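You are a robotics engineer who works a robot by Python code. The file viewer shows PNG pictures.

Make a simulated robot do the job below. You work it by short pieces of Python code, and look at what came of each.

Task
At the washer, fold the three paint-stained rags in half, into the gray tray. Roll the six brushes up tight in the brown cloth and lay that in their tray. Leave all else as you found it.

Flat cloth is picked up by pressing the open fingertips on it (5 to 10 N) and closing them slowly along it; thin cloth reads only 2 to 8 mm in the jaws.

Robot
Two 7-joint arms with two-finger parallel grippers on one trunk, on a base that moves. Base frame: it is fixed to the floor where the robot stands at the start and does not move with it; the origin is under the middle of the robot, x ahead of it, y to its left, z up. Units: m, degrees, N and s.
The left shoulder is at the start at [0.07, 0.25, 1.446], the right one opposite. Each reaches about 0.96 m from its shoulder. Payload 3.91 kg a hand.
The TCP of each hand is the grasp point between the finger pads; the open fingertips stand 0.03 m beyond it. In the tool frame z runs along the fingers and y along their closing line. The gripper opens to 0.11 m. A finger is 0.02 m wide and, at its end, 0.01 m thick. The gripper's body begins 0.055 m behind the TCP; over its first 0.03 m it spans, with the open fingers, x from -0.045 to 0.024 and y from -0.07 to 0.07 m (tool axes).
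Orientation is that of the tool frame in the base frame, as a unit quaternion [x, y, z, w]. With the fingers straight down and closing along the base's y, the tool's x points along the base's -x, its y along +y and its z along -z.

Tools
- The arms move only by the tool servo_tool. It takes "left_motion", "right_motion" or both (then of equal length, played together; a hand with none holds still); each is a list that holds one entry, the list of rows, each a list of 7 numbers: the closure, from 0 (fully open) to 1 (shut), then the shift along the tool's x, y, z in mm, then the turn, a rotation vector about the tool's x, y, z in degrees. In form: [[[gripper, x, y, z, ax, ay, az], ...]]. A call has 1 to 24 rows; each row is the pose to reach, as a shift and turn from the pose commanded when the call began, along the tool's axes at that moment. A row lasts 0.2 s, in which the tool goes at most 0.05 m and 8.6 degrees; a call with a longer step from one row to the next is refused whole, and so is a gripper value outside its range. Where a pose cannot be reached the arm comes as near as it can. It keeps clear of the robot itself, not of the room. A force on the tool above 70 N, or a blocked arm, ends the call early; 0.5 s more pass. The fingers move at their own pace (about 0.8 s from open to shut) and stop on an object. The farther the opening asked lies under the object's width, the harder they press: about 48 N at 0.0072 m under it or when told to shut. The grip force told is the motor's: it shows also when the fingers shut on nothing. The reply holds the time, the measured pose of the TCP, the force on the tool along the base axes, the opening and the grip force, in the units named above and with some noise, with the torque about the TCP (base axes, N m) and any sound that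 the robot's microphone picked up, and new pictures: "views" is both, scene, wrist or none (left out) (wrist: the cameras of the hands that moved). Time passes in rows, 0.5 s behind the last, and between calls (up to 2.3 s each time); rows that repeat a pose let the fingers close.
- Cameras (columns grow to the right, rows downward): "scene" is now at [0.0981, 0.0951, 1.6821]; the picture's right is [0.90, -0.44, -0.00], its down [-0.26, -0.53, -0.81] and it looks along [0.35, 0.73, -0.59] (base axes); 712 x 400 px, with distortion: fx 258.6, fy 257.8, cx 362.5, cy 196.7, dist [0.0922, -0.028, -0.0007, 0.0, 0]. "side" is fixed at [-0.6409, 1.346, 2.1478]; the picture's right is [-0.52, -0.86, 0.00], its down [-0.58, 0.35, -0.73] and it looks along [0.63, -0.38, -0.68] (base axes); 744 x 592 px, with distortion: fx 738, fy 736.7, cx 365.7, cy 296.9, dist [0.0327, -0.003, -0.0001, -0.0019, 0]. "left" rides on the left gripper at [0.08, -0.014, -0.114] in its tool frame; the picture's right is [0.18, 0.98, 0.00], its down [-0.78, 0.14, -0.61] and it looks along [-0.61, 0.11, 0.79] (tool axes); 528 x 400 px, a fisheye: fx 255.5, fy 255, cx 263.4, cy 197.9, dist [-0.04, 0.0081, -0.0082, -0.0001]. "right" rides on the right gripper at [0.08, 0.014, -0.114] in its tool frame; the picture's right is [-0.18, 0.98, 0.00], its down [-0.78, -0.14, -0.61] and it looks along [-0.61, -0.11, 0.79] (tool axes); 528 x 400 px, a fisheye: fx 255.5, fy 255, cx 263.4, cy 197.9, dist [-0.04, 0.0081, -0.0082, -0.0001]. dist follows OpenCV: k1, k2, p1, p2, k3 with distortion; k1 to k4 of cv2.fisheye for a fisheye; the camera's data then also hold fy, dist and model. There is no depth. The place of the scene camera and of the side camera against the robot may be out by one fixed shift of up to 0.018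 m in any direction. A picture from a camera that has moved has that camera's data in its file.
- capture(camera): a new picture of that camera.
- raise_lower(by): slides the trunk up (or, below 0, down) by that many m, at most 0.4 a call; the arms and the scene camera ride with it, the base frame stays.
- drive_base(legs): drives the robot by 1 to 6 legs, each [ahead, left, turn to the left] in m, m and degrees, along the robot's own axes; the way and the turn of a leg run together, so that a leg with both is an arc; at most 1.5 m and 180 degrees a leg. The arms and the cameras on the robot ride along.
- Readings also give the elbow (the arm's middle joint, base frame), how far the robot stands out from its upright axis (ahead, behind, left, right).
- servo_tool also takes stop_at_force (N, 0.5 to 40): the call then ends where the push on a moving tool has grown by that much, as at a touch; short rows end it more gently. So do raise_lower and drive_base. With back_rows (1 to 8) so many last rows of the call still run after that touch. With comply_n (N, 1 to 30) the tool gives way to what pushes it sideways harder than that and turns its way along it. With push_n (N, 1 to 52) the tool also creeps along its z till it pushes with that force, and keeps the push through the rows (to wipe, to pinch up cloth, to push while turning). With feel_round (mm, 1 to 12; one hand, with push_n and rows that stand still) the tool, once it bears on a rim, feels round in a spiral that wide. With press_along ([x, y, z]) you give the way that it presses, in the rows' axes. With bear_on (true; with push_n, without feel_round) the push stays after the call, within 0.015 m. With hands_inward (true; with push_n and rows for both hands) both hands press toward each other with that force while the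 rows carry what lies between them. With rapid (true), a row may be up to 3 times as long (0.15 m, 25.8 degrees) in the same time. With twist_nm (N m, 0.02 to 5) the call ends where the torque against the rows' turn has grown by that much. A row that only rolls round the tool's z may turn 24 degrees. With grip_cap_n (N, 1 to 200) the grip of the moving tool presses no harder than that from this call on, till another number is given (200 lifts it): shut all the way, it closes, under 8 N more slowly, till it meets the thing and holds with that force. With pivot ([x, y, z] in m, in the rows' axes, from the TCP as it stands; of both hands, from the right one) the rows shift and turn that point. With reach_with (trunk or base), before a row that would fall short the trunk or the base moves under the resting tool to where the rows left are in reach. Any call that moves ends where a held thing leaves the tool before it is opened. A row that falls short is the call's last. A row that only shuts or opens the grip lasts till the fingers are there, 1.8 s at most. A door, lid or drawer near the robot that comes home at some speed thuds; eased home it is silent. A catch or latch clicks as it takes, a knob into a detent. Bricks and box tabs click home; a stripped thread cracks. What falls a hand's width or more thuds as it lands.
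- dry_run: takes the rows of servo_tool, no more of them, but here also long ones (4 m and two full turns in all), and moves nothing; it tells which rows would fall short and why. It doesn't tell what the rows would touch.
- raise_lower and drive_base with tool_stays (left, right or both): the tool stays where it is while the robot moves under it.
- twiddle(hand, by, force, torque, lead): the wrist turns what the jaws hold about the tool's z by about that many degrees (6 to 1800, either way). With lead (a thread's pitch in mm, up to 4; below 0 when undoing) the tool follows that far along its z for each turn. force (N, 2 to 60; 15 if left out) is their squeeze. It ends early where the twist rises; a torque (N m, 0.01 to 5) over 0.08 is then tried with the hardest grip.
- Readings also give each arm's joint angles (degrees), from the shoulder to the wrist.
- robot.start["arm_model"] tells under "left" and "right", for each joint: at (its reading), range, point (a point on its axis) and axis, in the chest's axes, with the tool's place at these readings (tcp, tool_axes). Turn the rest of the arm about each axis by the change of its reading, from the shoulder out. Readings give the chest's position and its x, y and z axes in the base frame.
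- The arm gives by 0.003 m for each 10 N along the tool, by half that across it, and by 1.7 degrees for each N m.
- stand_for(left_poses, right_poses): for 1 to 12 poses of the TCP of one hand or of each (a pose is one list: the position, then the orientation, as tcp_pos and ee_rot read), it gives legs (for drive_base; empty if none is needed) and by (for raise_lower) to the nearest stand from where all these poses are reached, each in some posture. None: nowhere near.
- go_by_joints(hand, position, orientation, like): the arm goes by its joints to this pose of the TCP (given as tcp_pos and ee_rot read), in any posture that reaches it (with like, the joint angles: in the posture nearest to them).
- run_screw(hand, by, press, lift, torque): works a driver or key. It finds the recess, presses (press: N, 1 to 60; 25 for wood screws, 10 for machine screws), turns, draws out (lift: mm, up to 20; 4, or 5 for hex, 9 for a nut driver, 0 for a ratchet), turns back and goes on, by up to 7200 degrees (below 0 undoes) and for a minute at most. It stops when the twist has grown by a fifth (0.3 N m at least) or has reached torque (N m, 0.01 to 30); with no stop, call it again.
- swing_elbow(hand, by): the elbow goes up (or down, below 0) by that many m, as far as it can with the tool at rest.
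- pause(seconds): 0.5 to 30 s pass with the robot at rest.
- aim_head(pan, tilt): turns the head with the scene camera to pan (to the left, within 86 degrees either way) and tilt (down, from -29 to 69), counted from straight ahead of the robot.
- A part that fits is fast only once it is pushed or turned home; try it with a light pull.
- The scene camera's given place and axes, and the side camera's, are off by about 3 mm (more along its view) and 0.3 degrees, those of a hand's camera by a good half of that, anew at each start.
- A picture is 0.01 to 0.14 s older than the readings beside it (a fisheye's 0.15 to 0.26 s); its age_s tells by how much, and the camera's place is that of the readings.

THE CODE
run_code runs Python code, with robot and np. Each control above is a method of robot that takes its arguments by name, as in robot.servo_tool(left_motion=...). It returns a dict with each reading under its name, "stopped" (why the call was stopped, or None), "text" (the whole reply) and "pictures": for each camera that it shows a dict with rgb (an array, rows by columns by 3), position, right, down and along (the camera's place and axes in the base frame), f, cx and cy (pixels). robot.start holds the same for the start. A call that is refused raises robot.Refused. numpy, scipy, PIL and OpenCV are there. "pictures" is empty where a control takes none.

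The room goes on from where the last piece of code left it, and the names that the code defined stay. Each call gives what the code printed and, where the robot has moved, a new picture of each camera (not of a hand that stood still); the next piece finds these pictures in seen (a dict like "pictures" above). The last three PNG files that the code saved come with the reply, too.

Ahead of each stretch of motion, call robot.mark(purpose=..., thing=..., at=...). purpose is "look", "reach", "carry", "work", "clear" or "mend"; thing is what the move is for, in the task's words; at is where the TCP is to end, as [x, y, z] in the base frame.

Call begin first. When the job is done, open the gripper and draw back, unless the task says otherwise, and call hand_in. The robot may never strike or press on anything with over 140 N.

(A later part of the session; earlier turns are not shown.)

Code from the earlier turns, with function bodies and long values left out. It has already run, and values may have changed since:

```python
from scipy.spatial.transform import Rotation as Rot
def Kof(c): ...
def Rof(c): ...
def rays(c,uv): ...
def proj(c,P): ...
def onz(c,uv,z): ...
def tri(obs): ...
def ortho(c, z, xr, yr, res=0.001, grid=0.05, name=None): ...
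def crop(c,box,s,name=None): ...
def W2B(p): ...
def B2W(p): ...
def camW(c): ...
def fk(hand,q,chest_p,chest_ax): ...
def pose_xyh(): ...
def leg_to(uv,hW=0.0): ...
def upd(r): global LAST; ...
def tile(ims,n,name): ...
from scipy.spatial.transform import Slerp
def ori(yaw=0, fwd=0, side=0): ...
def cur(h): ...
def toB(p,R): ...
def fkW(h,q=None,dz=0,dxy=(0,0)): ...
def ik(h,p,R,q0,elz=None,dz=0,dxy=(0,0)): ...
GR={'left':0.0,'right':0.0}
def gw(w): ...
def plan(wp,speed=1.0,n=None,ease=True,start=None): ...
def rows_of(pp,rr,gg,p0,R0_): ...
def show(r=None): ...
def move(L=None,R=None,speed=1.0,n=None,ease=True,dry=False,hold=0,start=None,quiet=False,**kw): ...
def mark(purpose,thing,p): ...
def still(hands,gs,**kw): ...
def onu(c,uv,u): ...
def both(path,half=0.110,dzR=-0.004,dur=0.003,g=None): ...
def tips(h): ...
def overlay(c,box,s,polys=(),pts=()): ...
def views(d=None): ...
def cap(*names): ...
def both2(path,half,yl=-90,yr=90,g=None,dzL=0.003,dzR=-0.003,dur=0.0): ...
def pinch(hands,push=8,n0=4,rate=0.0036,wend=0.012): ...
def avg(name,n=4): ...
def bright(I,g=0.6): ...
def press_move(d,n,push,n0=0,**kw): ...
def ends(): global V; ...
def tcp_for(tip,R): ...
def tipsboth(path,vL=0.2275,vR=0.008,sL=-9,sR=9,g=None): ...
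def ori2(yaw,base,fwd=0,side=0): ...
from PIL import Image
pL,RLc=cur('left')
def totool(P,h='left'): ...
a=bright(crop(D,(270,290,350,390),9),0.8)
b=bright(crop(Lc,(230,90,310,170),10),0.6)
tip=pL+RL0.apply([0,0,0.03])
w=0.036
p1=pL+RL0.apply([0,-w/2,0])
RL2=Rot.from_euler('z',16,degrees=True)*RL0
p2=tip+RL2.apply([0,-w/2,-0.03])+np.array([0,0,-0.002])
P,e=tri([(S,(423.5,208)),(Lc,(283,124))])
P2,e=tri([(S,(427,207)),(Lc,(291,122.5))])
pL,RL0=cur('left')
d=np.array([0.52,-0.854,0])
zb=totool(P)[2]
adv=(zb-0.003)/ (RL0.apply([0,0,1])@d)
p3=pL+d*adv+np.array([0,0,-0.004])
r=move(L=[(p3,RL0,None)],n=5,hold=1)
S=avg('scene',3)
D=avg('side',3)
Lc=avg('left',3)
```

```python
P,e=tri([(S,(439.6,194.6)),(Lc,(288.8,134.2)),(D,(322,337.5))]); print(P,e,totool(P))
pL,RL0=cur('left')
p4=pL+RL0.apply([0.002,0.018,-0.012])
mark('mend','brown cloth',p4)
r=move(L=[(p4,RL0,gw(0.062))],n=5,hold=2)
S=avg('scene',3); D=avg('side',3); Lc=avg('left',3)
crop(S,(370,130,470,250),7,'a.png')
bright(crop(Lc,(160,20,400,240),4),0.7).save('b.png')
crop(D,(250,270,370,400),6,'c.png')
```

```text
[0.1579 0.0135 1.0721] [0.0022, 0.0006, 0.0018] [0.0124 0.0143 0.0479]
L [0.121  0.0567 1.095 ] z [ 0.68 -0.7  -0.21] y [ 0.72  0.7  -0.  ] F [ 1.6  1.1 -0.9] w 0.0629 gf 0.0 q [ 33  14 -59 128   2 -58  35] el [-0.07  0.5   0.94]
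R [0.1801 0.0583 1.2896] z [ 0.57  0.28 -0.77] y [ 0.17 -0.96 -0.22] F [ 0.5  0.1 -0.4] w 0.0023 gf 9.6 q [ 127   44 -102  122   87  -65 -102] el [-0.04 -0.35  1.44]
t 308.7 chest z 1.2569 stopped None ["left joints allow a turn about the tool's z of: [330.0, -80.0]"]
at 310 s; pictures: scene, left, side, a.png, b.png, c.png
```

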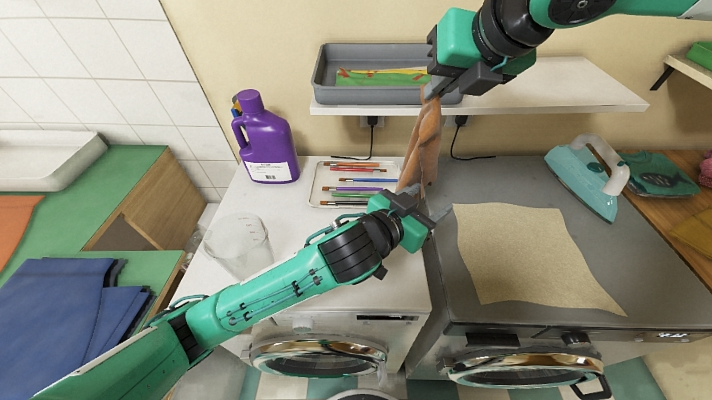

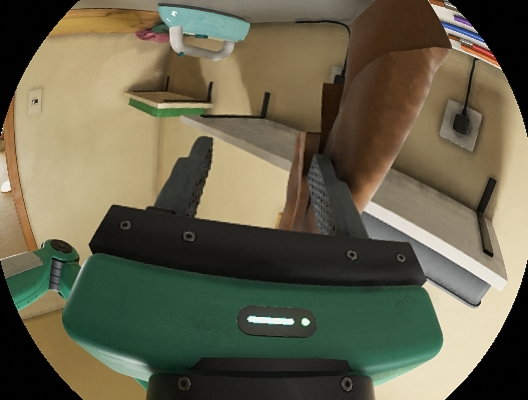

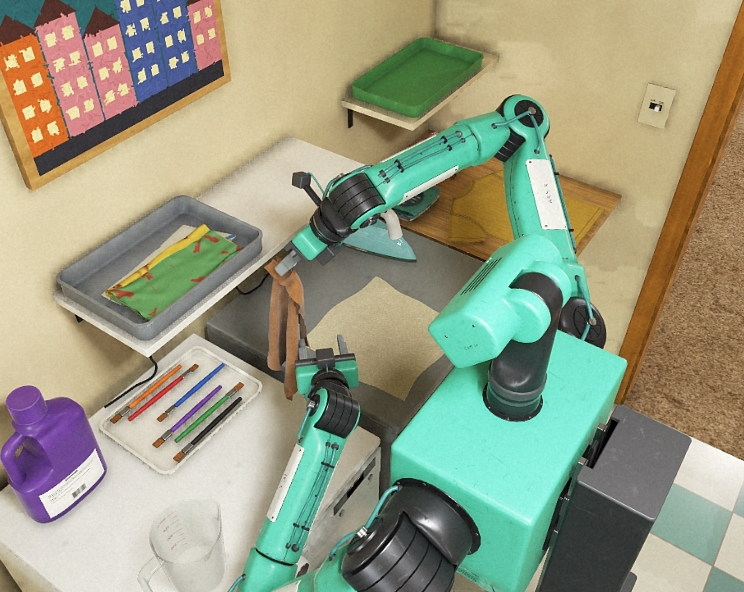

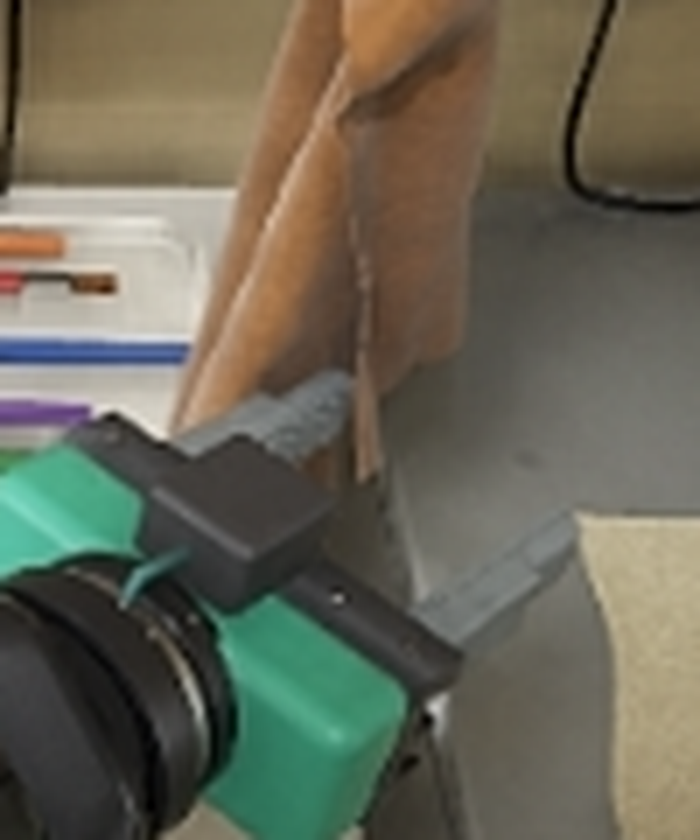

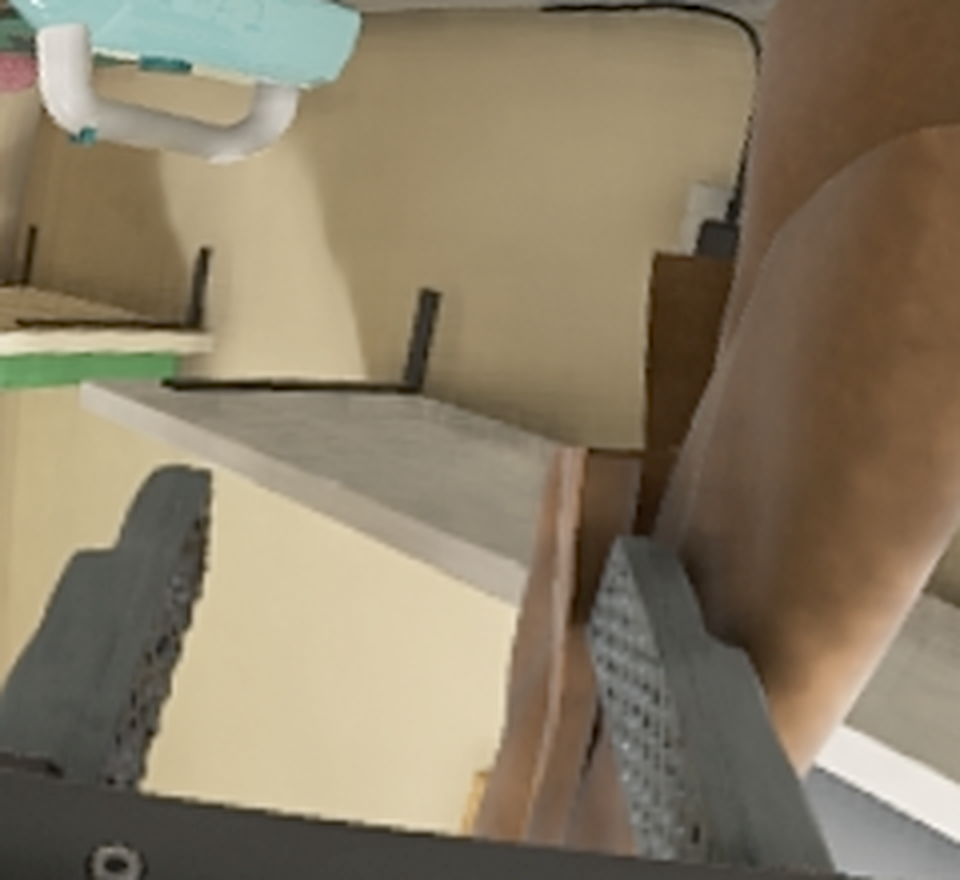

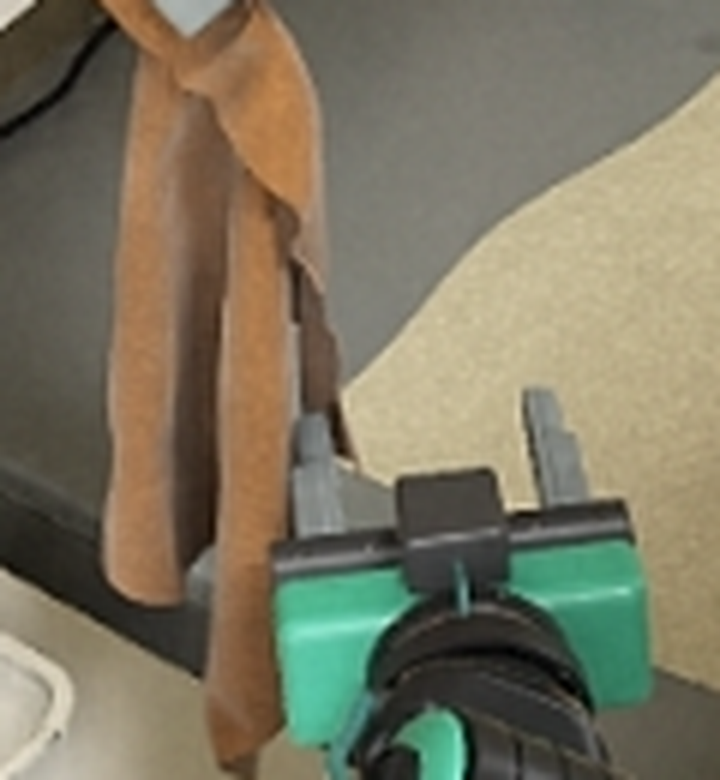

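```python
P,e=tri([(S,(422,198.7)),(Lc,(303,132)),(D,(309,347))]); print(P,e,totool(P))
pL,RL0=cur('left'); pR,RR0=cur('right')
tipR=pR+RR0.apply([0,0,0.03])
RR1=Rot.from_euler('z',-32,degrees=True)*RR0
pR1=tipR-RR1.apply([0,0,0.03])
RRh=Rot.from_euler('z',-6,degrees=True)*RR0; pRh=tipR-RRh.apply([0,0,0.03])
pL1=np.array([0.070,0.085,1.097]); pL2=np.array([0.055,0.125,1.097])
mark('mend','brown cloth',pL2)
args=dict(L=[(pL1,RL0,gw(0.05)),(pL2,RL0,gw(0.044))],R=[(pRh,RRh,None),(pR1,RR1,None)],n=9)
r=move(dry=True,**args)
if 'every row' in r['text']:
    r=move(hold=2,**args)
S=avg('scene',3); D=avg('side',3); Lc=avg('left',3)
crop(S,(360,120,460,240),7,'a.png')
bright(crop(Lc,(160,20,400,240),4),0.7).save('b.png')
crop(D,(240,270,360,410),6,'c.png')
```

```text
[0.1597 0.0479 1.0667] [0.0044, 0.0006, 0.0043] [0.0207 0.0217 0.0384]
9 rows: every row is in reach
L [0.055 0.126 1.097] z [ 0.68 -0.7  -0.21] y [0.72 0.69 0.  ] F [ 1.8  0.9 -0.9] w 0.0458 gf 0.1 q [ 27  24 -59 142   0 -62  36] el [-0.11  0.56  0.93]
R [0.1786 0.0696 1.2895] z [ 0.63 -0.07 -0.77] y [-0.37 -0.9  -0.22] F [ 0.4 -0.1 -0.1] w 0.0023 gf 9.8 q [ 132   31 -106  120   85  -80  -66] el [-0.02 -0.28  1.49]
t 312.0 chest z 1.2568 stopped None ["left joints allow a turn about the tool's z of: [320.0, -110.0]", "right joints allow a turn about the tool's z of: [240.0, -100.0]"]
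at 313 s; pictures: scene, right, left, side, a.png, b.png, c.png
```

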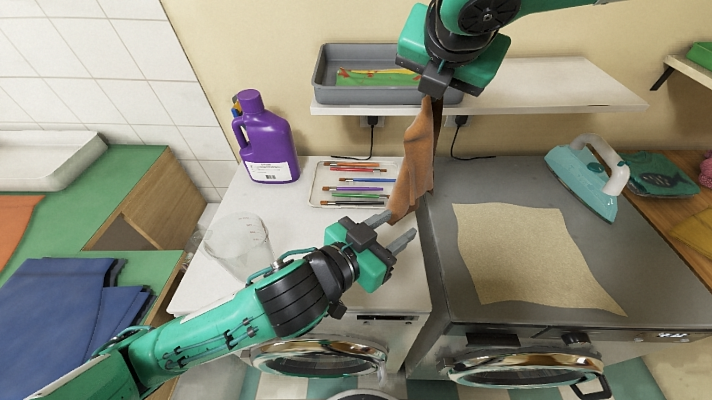

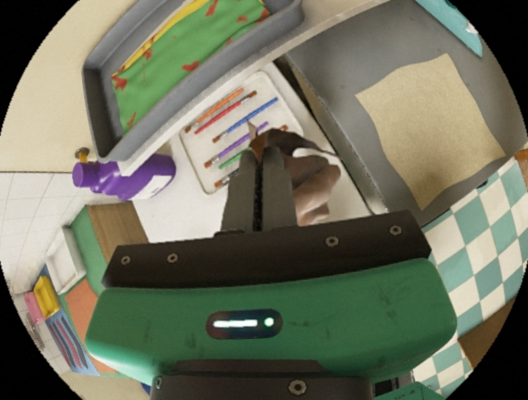

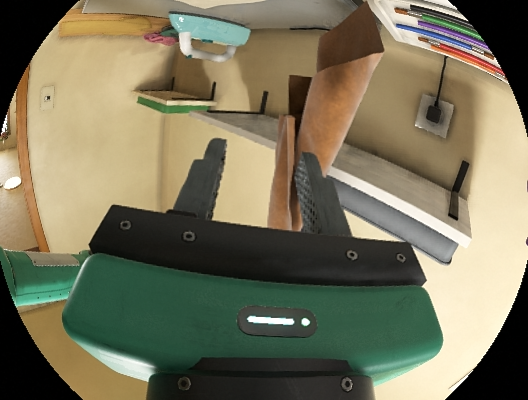

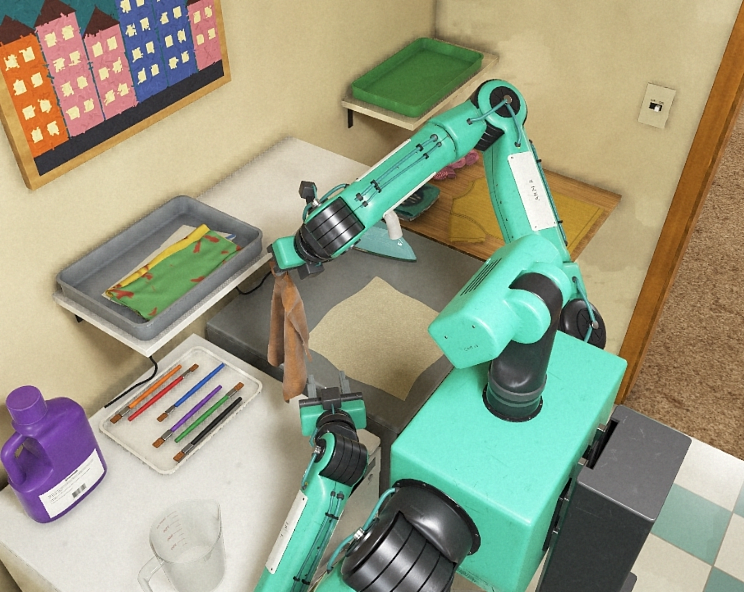

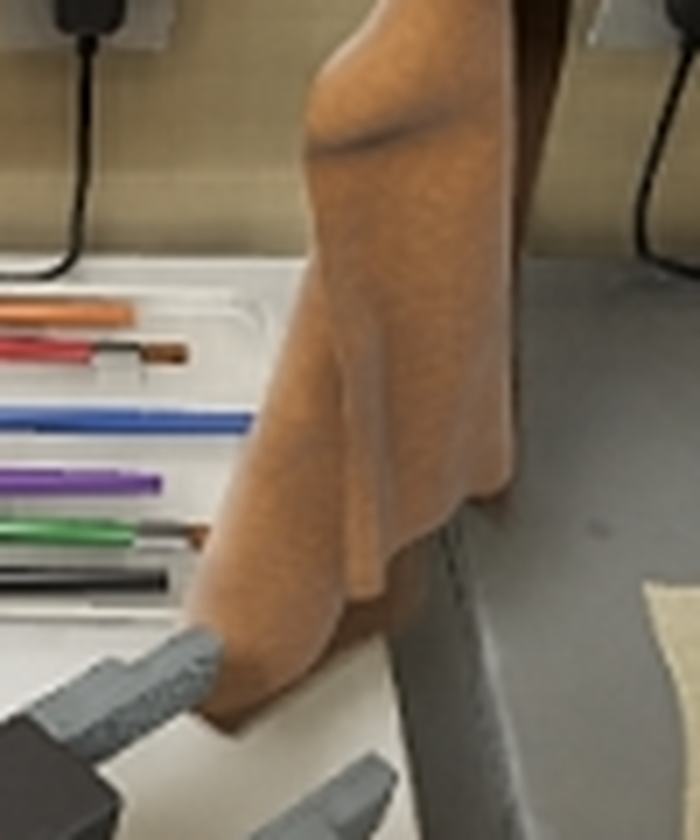

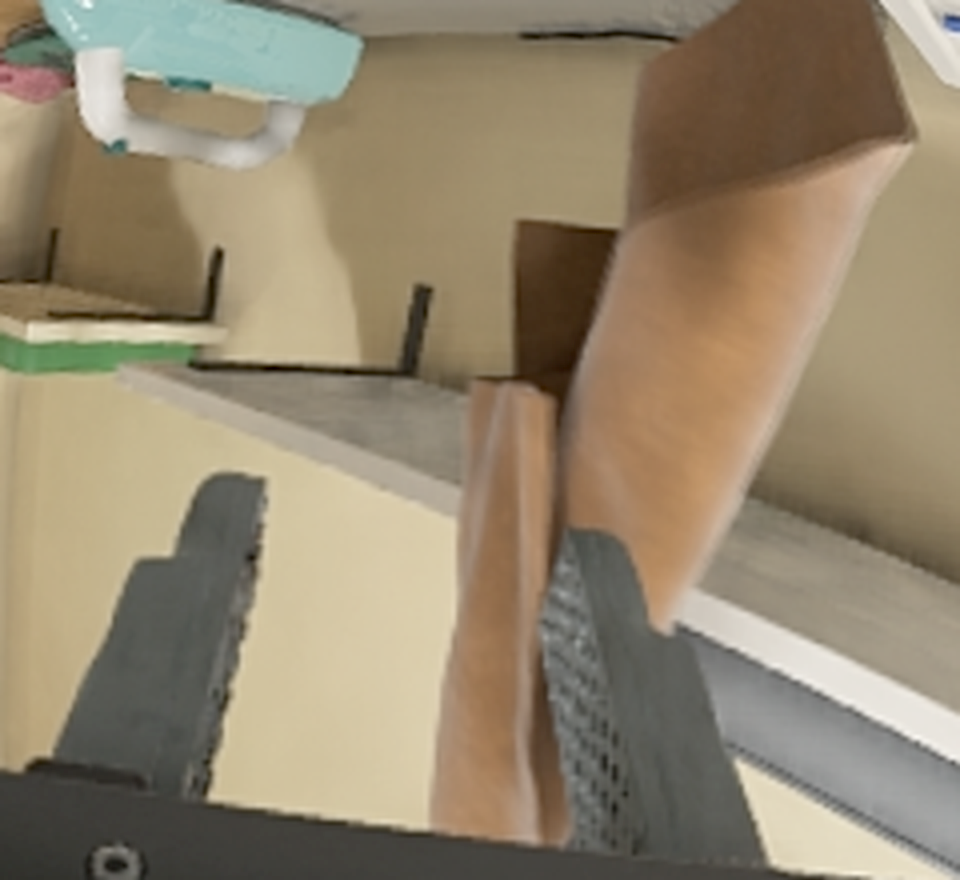

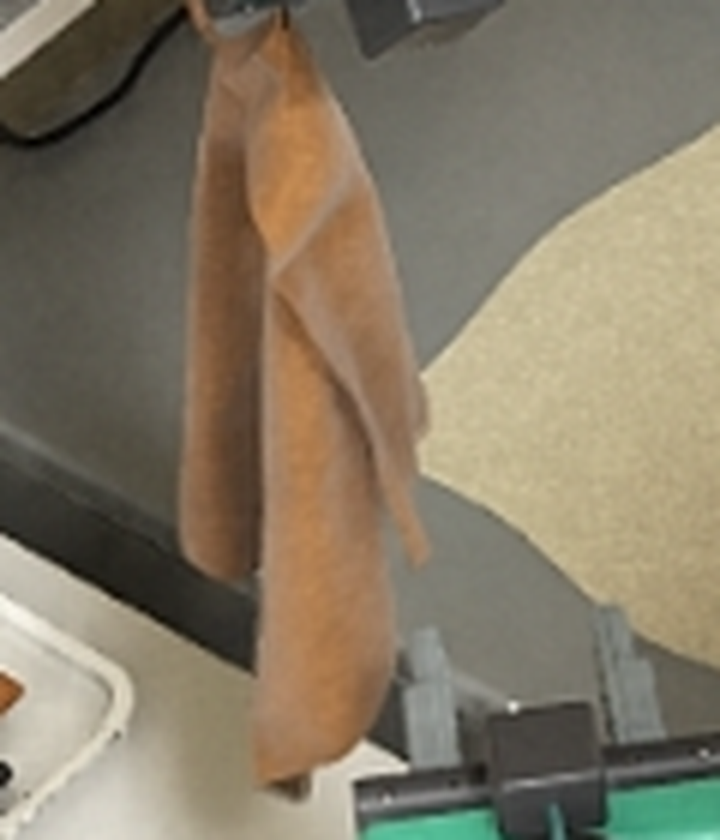

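```python
S=avg('scene',4); D=avg('side',4); Lc=avg('left',4)
for nm,o in [('B',[(S,(409.6,206)),(Lc,(299,119.5)),(D,(309.3,364.7))]),('ridge',[(S,(415,205)),(Lc,(289,116)),(D,(311.5,362.5))]),('back',[(S,(432.5,189)),(Lc,(277.5,115)),(D,(311,341))]),('kink',[(S,(403.8,142)),(D,(285.3,317))])]:
    P,e=tri(o); print(nm,P,e,totool(P))
import matplotlib
matplotlib.use('Agg')
import matplotlib.pyplot as plt
def sil(c,col):
    # rays through pixels -> points at height z
    return [onz(c,uv,1.09) for uv in col]
fig,ax=plt.subplots(figsize=(8,8))
def line(c,uvs,col,z=1.09):
    pts=np.array([np.ravel(onz(c,uv,z))[:3] for uv in uvs]); ax.plot(-pts[:,1],pts[:,0],col); return pts
# silhouette edges (each drawn as its trace on the plane z=1.09)
line(Lc,[(160+x/4,20+y/4) for x,y in [(620,230),(590,320),(563,420),(565,520)]],'r')
line(Lc,[(160+x/4,20+y/4) for x,y in [(905,145),(830,300),(760,470),(680,610)]],'r')
line(Lc,[(160+x/4,20+y/4) for x,y in [(556,398),(555,480),(545,580)]],'m')
line(S,[(360+x/7,120+y/7) for x,y in [(310,270),(270,380),(230,490),(190,610)]],'b')
line(S,[(360+x/7,120+y/7) for x,y in [(335,350),(345,450),(347,600)]],'c')
line(S,[(360+x/7,120+y/7) for x,y in [(512,200),(513,480)]],'c')
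line(D,[(240+x/6,270+y/6) for x,y in [(265,330),(262,550),(255,770)]],'g')
line(D,[(240+x/6,270+y/6) for x,y in [(378,480),(395,600),(392,690)]],'g')
line(D,[(240+x/6,270+y/6) for x,y in [(340,390),(378,480),(416,568)]],'y')
pL,RL0=cur('left')
for sgn in (1,-1):
    q=np.array([pL+RL0.apply([0,sgn*y,z]) for y,z in [(0.023,-0.055),(0.023,0.03),(0.033,0.03),(0.033,0),(0.041,0),(0.041,-0.055)]]); ax.plot(-q[:,1],q[:,0],'k')
ax.set_aspect('equal'); ax.set_xlim(-0.2,0.02); ax.set_ylim(0.02,0.24); ax.grid(); fig.savefig('a.png')
```

```text
B [0.1353 0.0808 1.0664] [0.0022, 0.0016, 0.001] [0.011  0.0264 0.0928]
ridge [0.1367 0.0704 1.0656] [0.0029, 0.0011, 0.0034] [0.01   0.0201 0.1013]
back [0.1709 0.0298 1.0733] [0.0041, 0.0007, 0.0043] [-0.0087  0.0165  0.1514]
kink [0.1643 0.1045 1.2013] [0.0014, 0.0014] [-0.1214  0.0637  0.0671]
Traceback (most recent call last):
  File "code86", line 4, in <module>
    import matplotlib
ModuleNotFoundError: No module named 'matplotlib'
at 314 s; pictures: none, as the robot has not moved
```

```python
import cv2
def planplot(lines,polys,name,ur=(0.02,0.24),vr=(-0.02,0.2),s=4000):
    I=np.full((int((ur[1]-ur[0])*s),int((vr[1]-vr[0])*s),3),255,np.uint8)
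    f=lambda p:(int((vr[1]-p[1])*s),int((ur[1]-p[0])*s))
    for u in np.arange(np.ceil(ur[0]/0.02)*0.02,ur[1],0.02):
        cv2.line(I,f((u,vr[0])),f((u,vr[1])),(220,220,220),1); cv2.putText(I,'%.2f'%u,f((u,vr[1])),0,0.4,(0,0,0))
    for v in np.arange(np.ceil(vr[0]/0.02)*0.02,vr[1],0.02):
        cv2.line(I,f((ur[0],v)),f((ur[1],v)),(220,220,220),1); cv2.putText(I,'%.2f'%v,f((ur[0]+0.002,v)),0,0.4,(0,0,0))
    for pts,col in lines+polys:
        for a,b in zip(pts[:-1],pts[1:]): cv2.line(I,f(a),f(b),col,2)
    Image.fromarray(I).save(name)
def tr(c,uvs,z=1.085): return [np.ravel(onz(c,uv,z))[:3] for uv in uvs]
Lp=lambda l:[(160+x/4,20+y/4) for x,y in l]; Sp=lambda l:[(360+x/7,120+y/7) for x,y in l]; Dp=lambda l:[(240+x/6,270+y/6) for x,y in l]
lines=[(tr(Lc,Lp([(620,230),(590,320),(563,420),(565,520)])),(255,0,0)),(tr(Lc,Lp([(830,300),(760,470),(680,610)])),(255,0,0)),(tr(Lc,Lp([(556,398),(555,480),(545,580)])),(255,0,255)),(tr(Lc,Lp([(470,385),(462,500),(450,650)])),(255,0,255)),
(tr(S,Sp([(310,270),(270,380),(230,490),(190,610)])),(0,0,255)),(tr(S,Sp([(335,350),(345,450),(347,600)])),(0,200,255)),(tr(S,Sp([(512,200),(513,480)])),(0,200,255)),
(tr(D,Dp([(265,330),(262,550),(255,770)])),(0,160,0)),(tr(D,Dp([(378,480),(395,600),(392,690)])),(0,160,0)),(tr(D,Dp([(340,390),(378,480),(416,568)])),(200,200,0))]
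def fing(p,R,w):
    return [([p+R.apply([0,s*(y+w/2),z]) for y,z in [(0,-0.055),(0,0.03),(0.01,0.03),(0.01,0.008),(0.016,0.008),(0.016,-0.055)]],(0,0,0)) for s in (1,-1)]
pL,RL0=cur('left')
planplot(lines,fing(pL,RL0,0.046),'a.png')
```

```text
at 314 s; pictures: a.png
```

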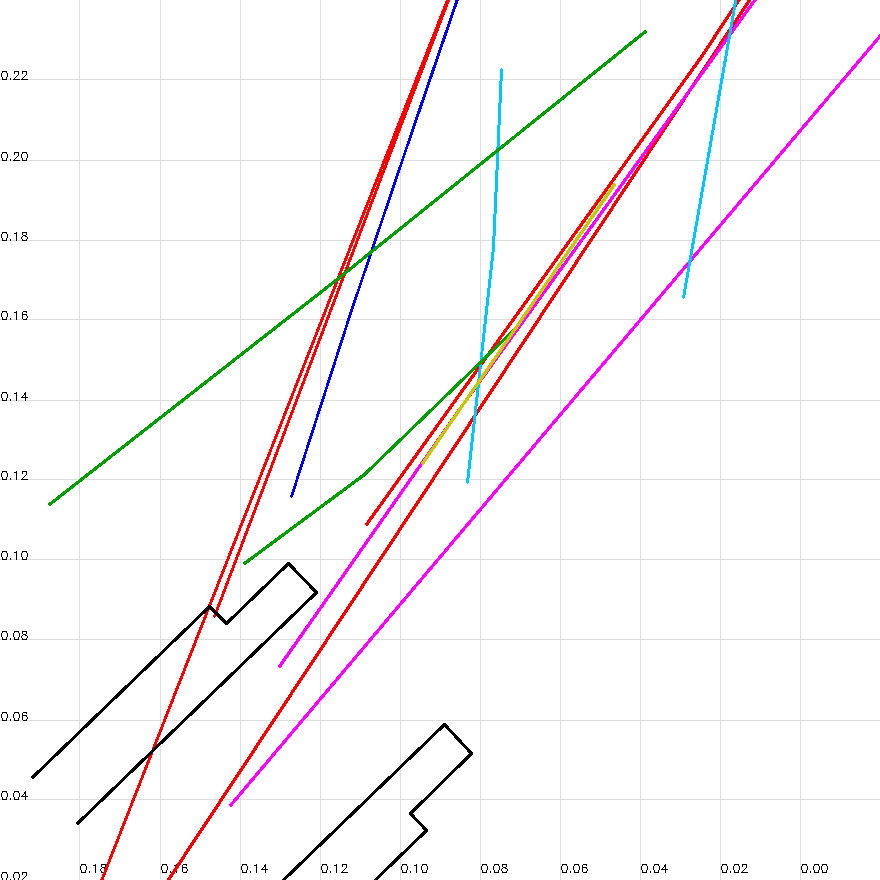

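```python
pL,RL0=cur('left')
RL3=RL0*Rot.from_euler('z',-12,degrees=True)
E=np.array([0.1405,0.0805,1.078]); w=0.032
def pose_for(E,R,w,c,depth): return E-R.apply([0,w/2-c,0.03-depth])
p5=pose_for(E,RL3,w,0.005,-0.008); print(p5)
mark('mend','brown cloth',p5)
r=move(L=[(p5,RL3,gw(w))],n=5,hold=2)
S=avg('scene',3); D=avg('side',3); Lc=avg('left',3)
crop(S,(370,150,450,240),9,'a.png')
bright(crop(Lc,(200,60,360,220),6),0.7).save('b.png')
crop(D,(270,310,350,410),9,'c.png')
```

```text
[0.1073 0.0994 1.0883]
L [0.1078 0.099  1.0891] z [ 0.68 -0.7  -0.2 ] y [ 0.67  0.71 -0.2 ] F [ 1.5  0.6 -1. ] w 0.0328 gf 0.1 q [ 27  19 -54 133   4 -57  42] el [-0.11  0.53  0.92]
R [0.1784 0.0695 1.2895] z [ 0.63 -0.07 -0.77] y [-0.37 -0.9  -0.22] F [ 0.5 -0.2 -0.1] w 0.0023 gf 9.5 q [ 132   31 -106  120   85  -80  -66] el [-0.02 -0.28  1.49]
t 315.1 chest z 1.2568 stopped None ["left joints allow a turn about the tool's z of: [340.0, -90.0]"]
at 316 s; pictures: scene, left, side, a.png, b.png, c.png
```

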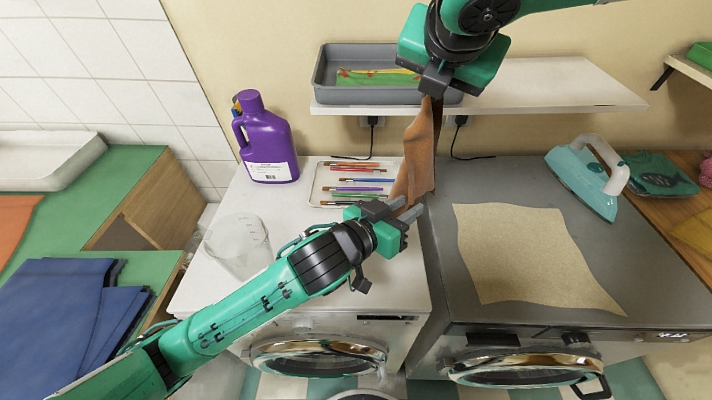

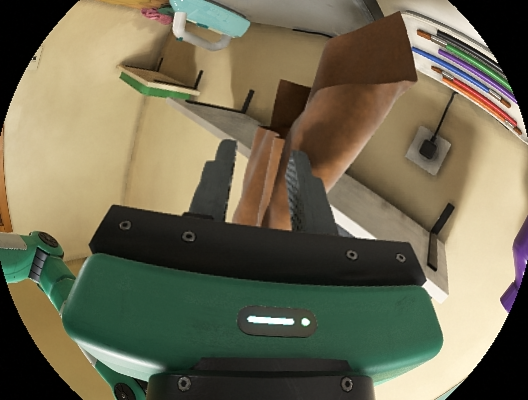

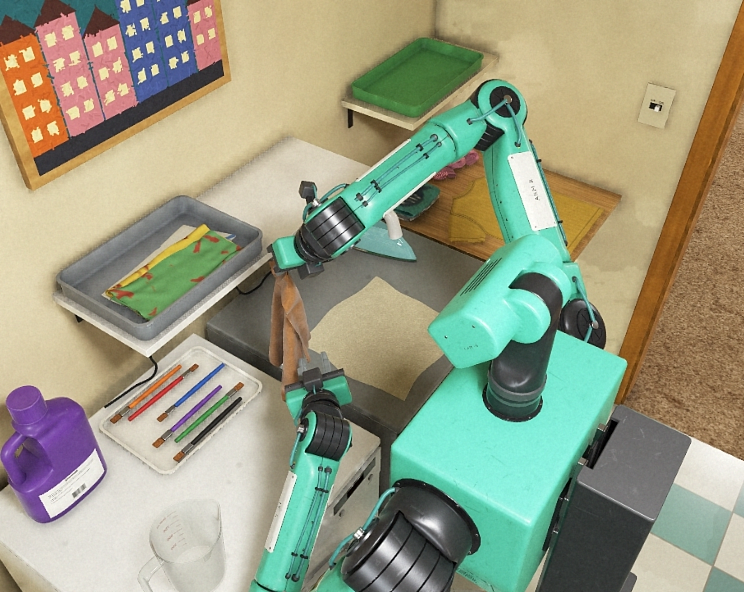

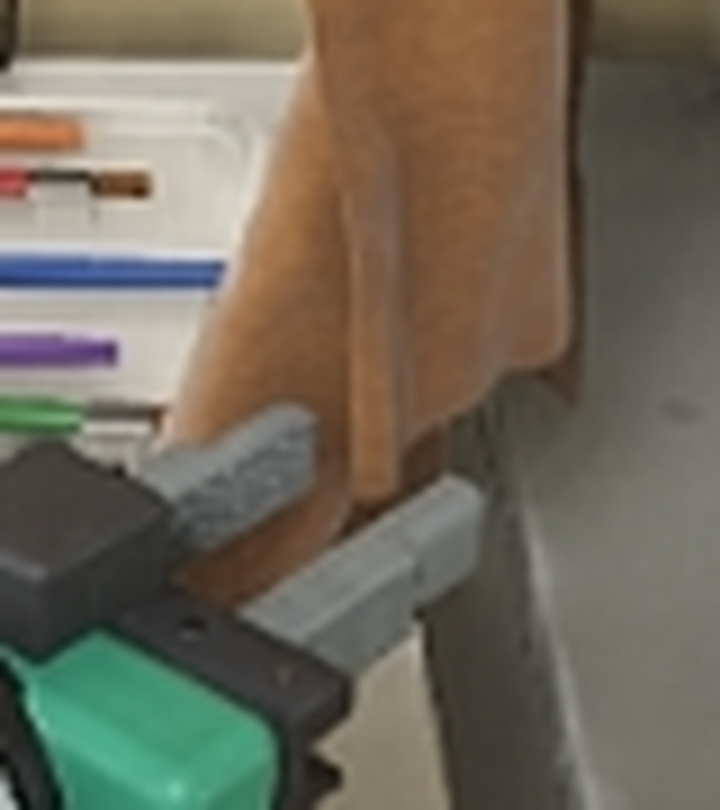

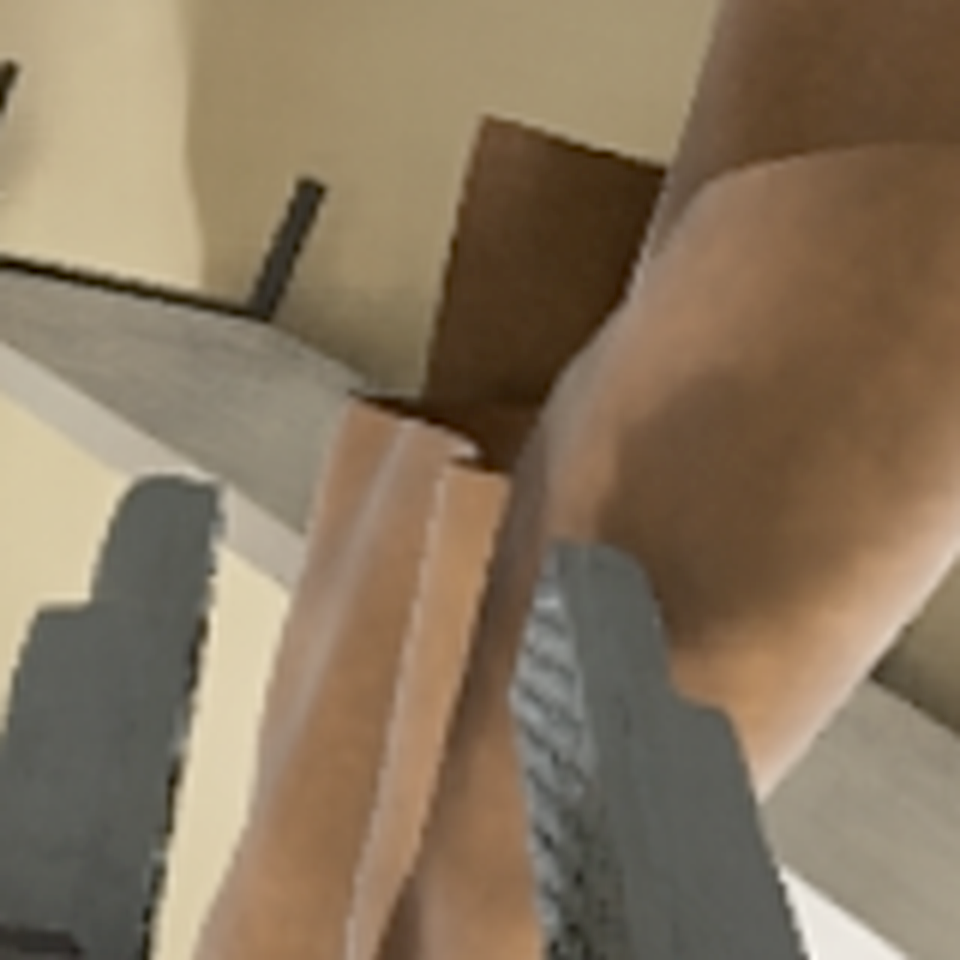

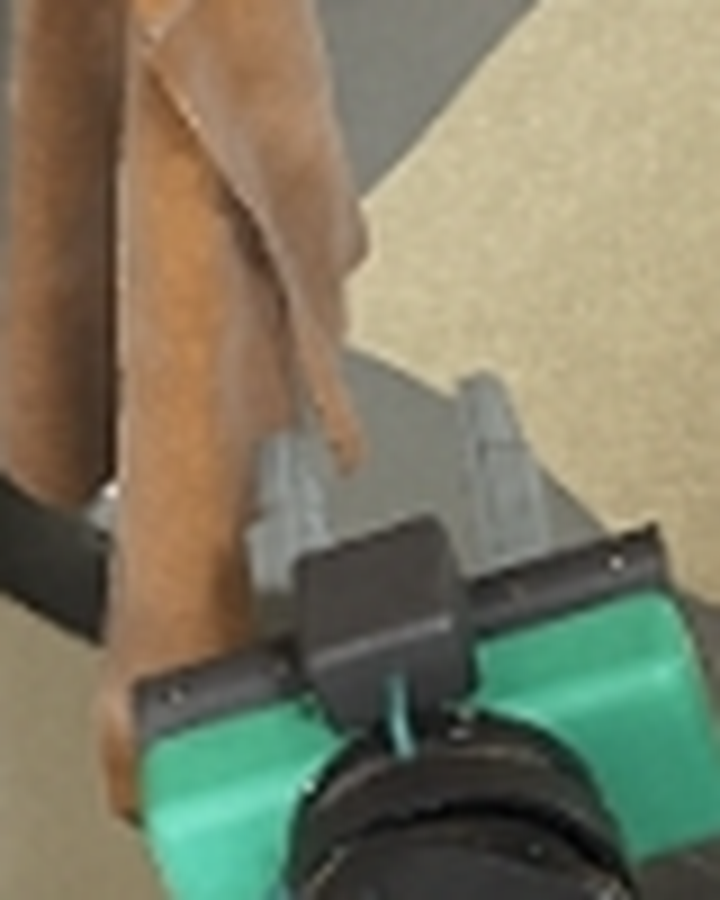

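```python
pL,RL0=cur('left')
mark('reach','brown cloth',pL+RL0.apply([0,0.012,0.03]))
rows=[[gw(0.032),0,0,14,0,0,0],[gw(0.032),0,5,26,0,0,0],[gw(0.016),0,11,30,0,0,0],[1,0,12,30,0,0,0],[1,0,12,30,0,0,0],[1,0,12,30,0,0,0]]
r=upd(robot.servo_tool(left_motion=[rows])); GR['left']=1.0; show(r)
S=avg('scene',3); D=avg('side',3); Lc=avg('left',3)
crop(S,(370,150,450,240),9,'a.png')
bright(crop(Lc,(200,60,360,220),6),0.7).save('b.png')
crop(D,(270,310,350,410),9,'c.png')
```

```text
L [0.1358 0.0862 1.0801] z [ 0.68 -0.7  -0.21] y [ 0.67  0.71 -0.21] F [ 1.4  1.  -1. ] w 0.0017 gf 48.3 q [ 29  18 -55 128   5 -54  42] el [-0.09  0.52  0.93]
R [0.1786 0.0693 1.2895] z [ 0.63 -0.07 -0.77] y [-0.37 -0.9  -0.22] F [0.4 0.  0. ] w 0.0023 gf 9.6 q [ 132   31 -106  120   85  -80  -66] el [-0.02 -0.28  1.49]
t 317.5 chest z 1.2569 stopped None ["left joints allow a turn about the tool's z of: [330.0, -80.0]"]
at 318 s; pictures: scene, left, side, a.png, b.png, c.png
```

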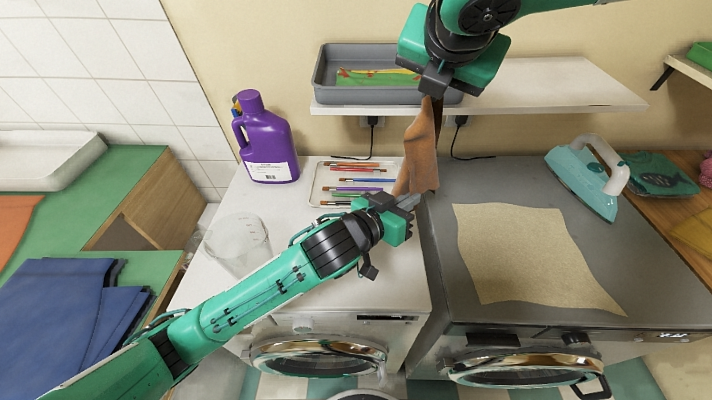

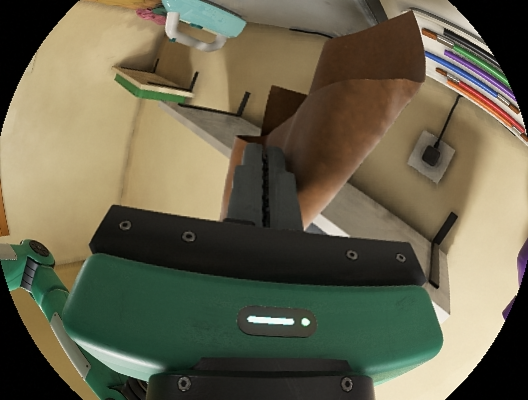

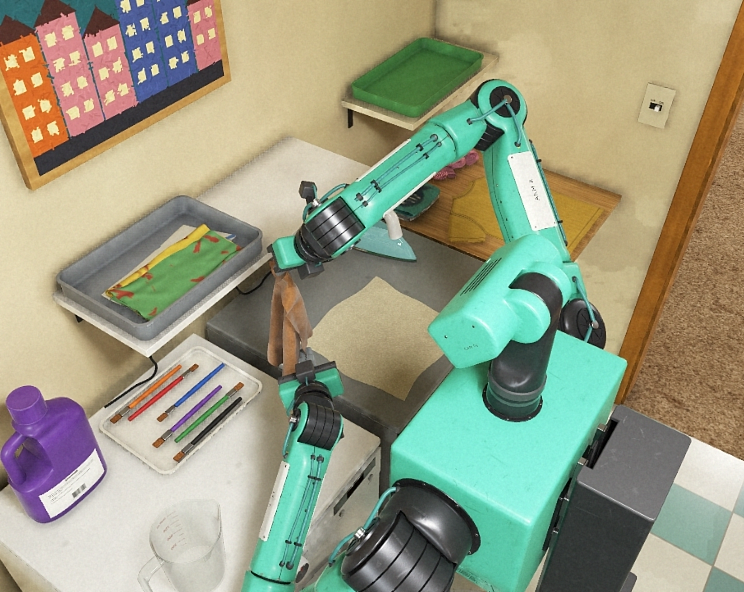

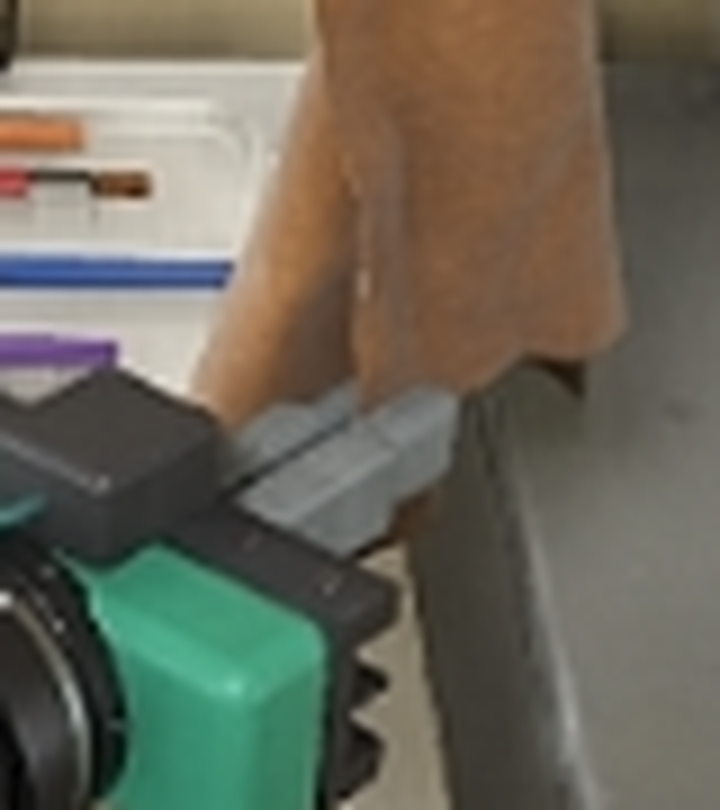

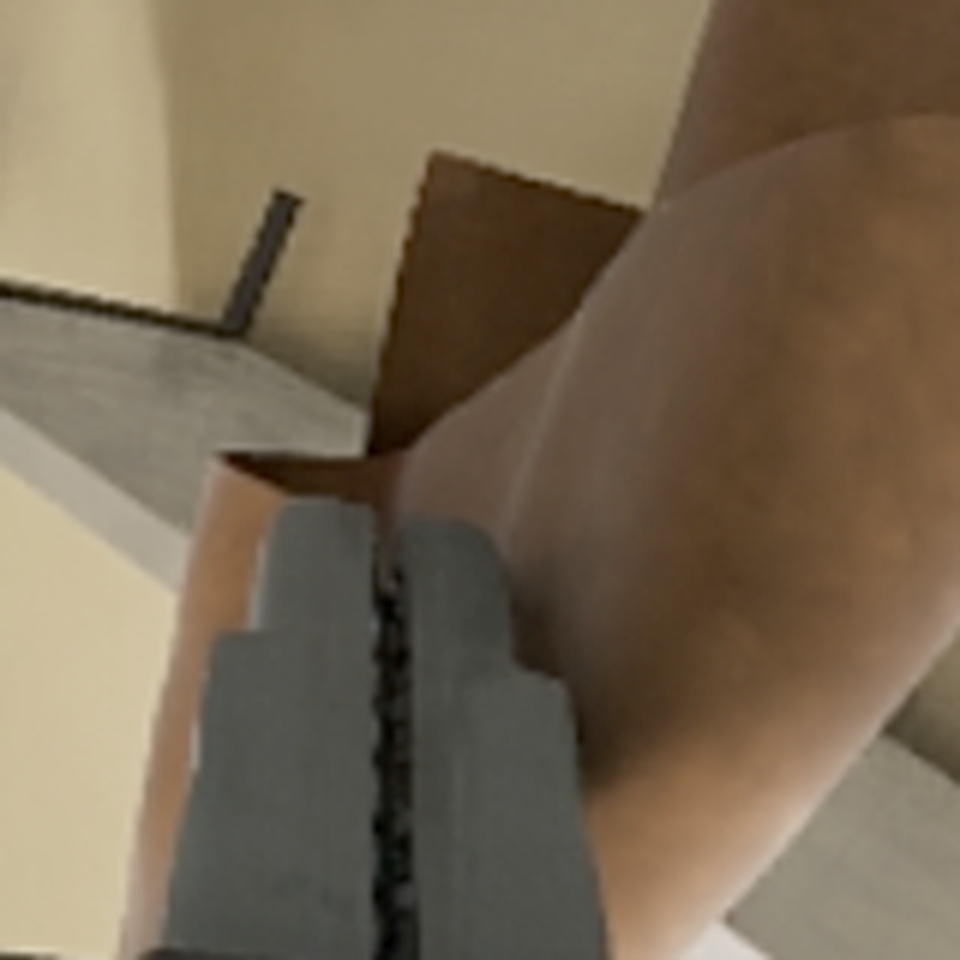

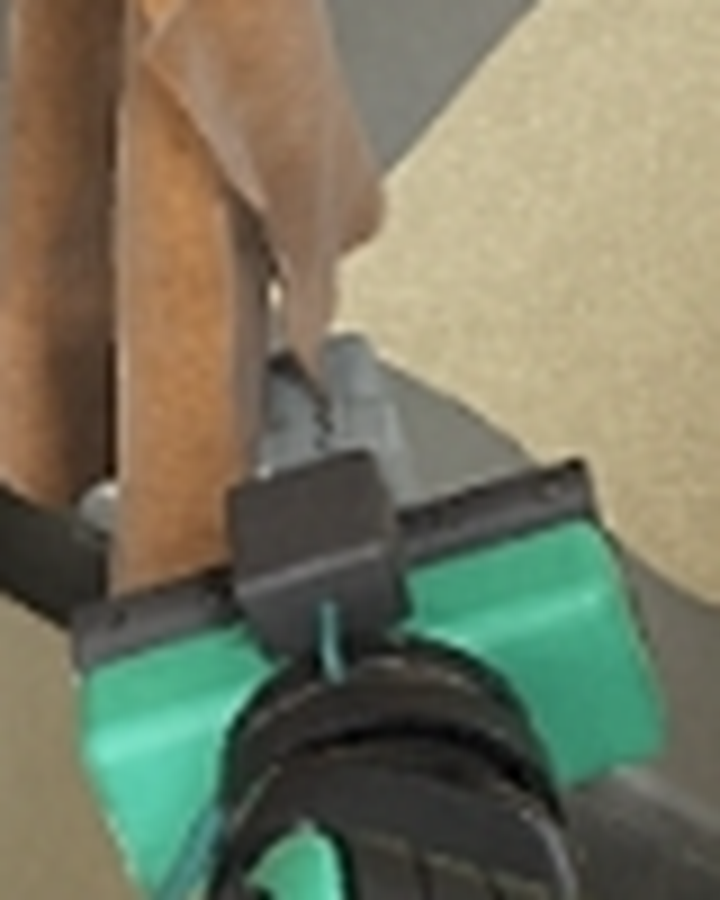

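```python
pL,RL0=cur('left'); pR,RR0=cur('right')
def slerp(Ra,Rb,s): return Slerp([0,1],Rot.concatenate([Ra,Rb]))([s])[0]
for fw,sd in [(0,0),(15,-10),(25,-15)]:
    RLf=ori(-90,fw,sd); RRf=ori(90,fw,0)
    tl=[(0.09,0.16,1.13),(0.03,0.235,1.19),(-0.025,0.25,1.15)]; trr=[(0.12,0.05,1.265),(0.04,0.05,1.22),(-0.025,0.055,1.15)]
    Lw=[(tcp_for(np.array(t),slerp(RL0,RLf,s)),slerp(RL0,RLf,s),None) for t,s in zip(tl,(0.35,0.75,1))]
    Rw=[(tcp_for(np.array(t),slerp(RR0,RRf,s)),slerp(RR0,RRf,s),None) for t,s in zip(trr,(0.35,0.75,1))]
    r=move(L=Lw,R=Rw,dry=True)
```

```text
14 rows: every row is in reach
13 rows: left hand would fall short: row 12, 13 (row 12: joint 4 at its end (1 is at the shoulder); short by 0.022 m and 5.0 degrees; the last pose is in reach with the trunk moved by -0.05 m; with reach_with the robot looks for a place from which the rows are in reach)
right hand would fall short: row 13 (row 13: joint 4 at its end (1 is at the shoulder); short by 0.011 m and 2.0 degrees; the last pose is in reach with the trunk moved by -0.05 m; with reach_with the robot looks for a place from which the rows are in reach)
12 rows: left hand would fall short: row 5, 6, 7, 8, 9, 10, 11, 12 (row 5: joint 4 at its end (1 is at the shoulder); short by 0.022 m and 5.0 degrees; the last pose is in reach with the trunk moved by -0.15 m; with reach_with the robot looks for a place from which the rows are in reach)
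right hand would fall short: row 10, 11, 12 (row 10: joint 4 at its end (1 is at the shoulder); short by 0.01 m and 2.0 degrees; the last pose is in reach with the trunk moved by -0.1 m; with reach_with the robot looks for a place from which the rows are in reach)
at 318 s; pictures: scene, side
```

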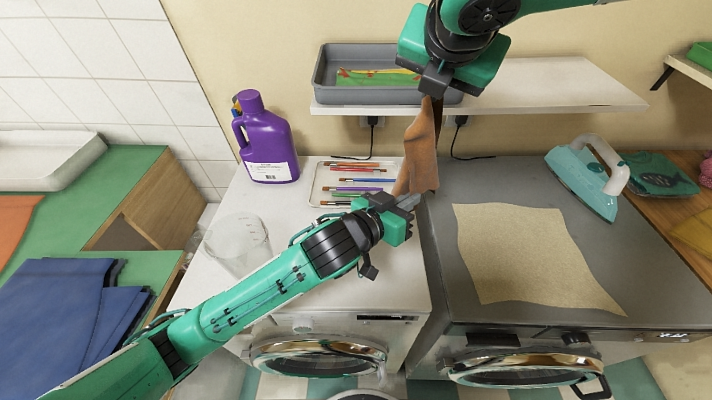

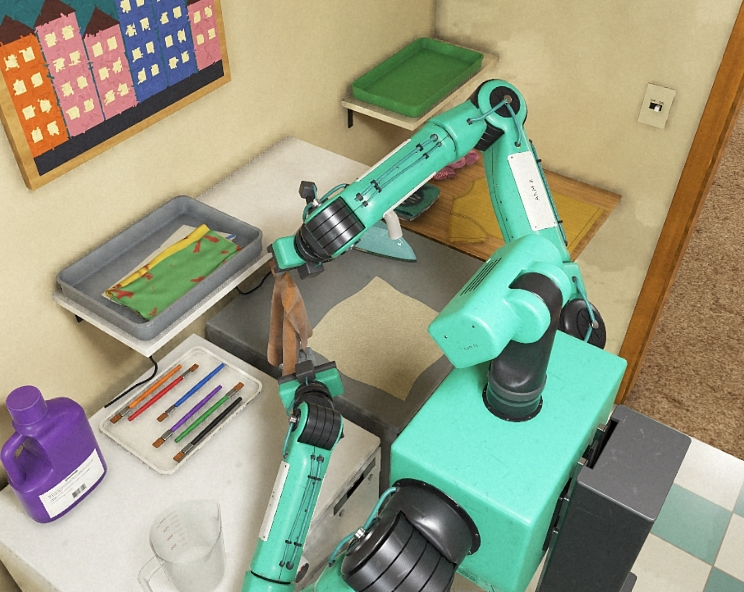

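```python
RLf=ori(-90,0,0); RRf=ori(90,0,0)
tl=[(0.09,0.16,1.13),(0.03,0.23,1.19),(-0.025,0.247,1.153)]; trr=[(0.12,0.05,1.265),(0.04,0.05,1.22),(-0.025,0.057,1.147)]
Lw=[(tcp_for(np.array(t),slerp(RL0,RLf,s)),slerp(RL0,RLf,s),None) for t,s in zip(tl,(0.35,0.75,1))]
Rw=[(tcp_for(np.array(t),slerp(RR0,RRf,s)),slerp(RR0,RRf,s),None) for t,s in zip(trr,(0.35,0.75,1))]
mark('carry','brown cloth',Lw[-1][0])
r=move(L=Lw,R=Rw,speed=0.85)
S=avg('scene',2); D=avg('side',2)
crop(S,(250,100,500,400),3,'a.png')
```

```text
L [-0.0243  0.2468  1.1839] z [ 0. -0. -1.] y [1. 0. 0.] F [ 0.4  0.1 -0.7] w 0.0017 gf 47.6 q [  96   30  -72  135  109 -100   18] el [0.07 0.6  1.3 ]
R [-0.0245  0.0561  1.177 ] z [ 0. -0. -1.] y [-1. -0. -0.] F [0.4 0.  0. ] w 0.0023 gf 9.4 q [ 131   35 -107  138  119  -72    3] el [-0.03 -0.3   1.47]
t 321.4 chest z 1.2558 stopped None ["left joints allow a turn about the tool's z of: [190.0, -210.0]", "right joints allow a turn about the tool's z of: [210.0, -190.0]"]
at 322 s; pictures: scene, right, left, side, a.png
```

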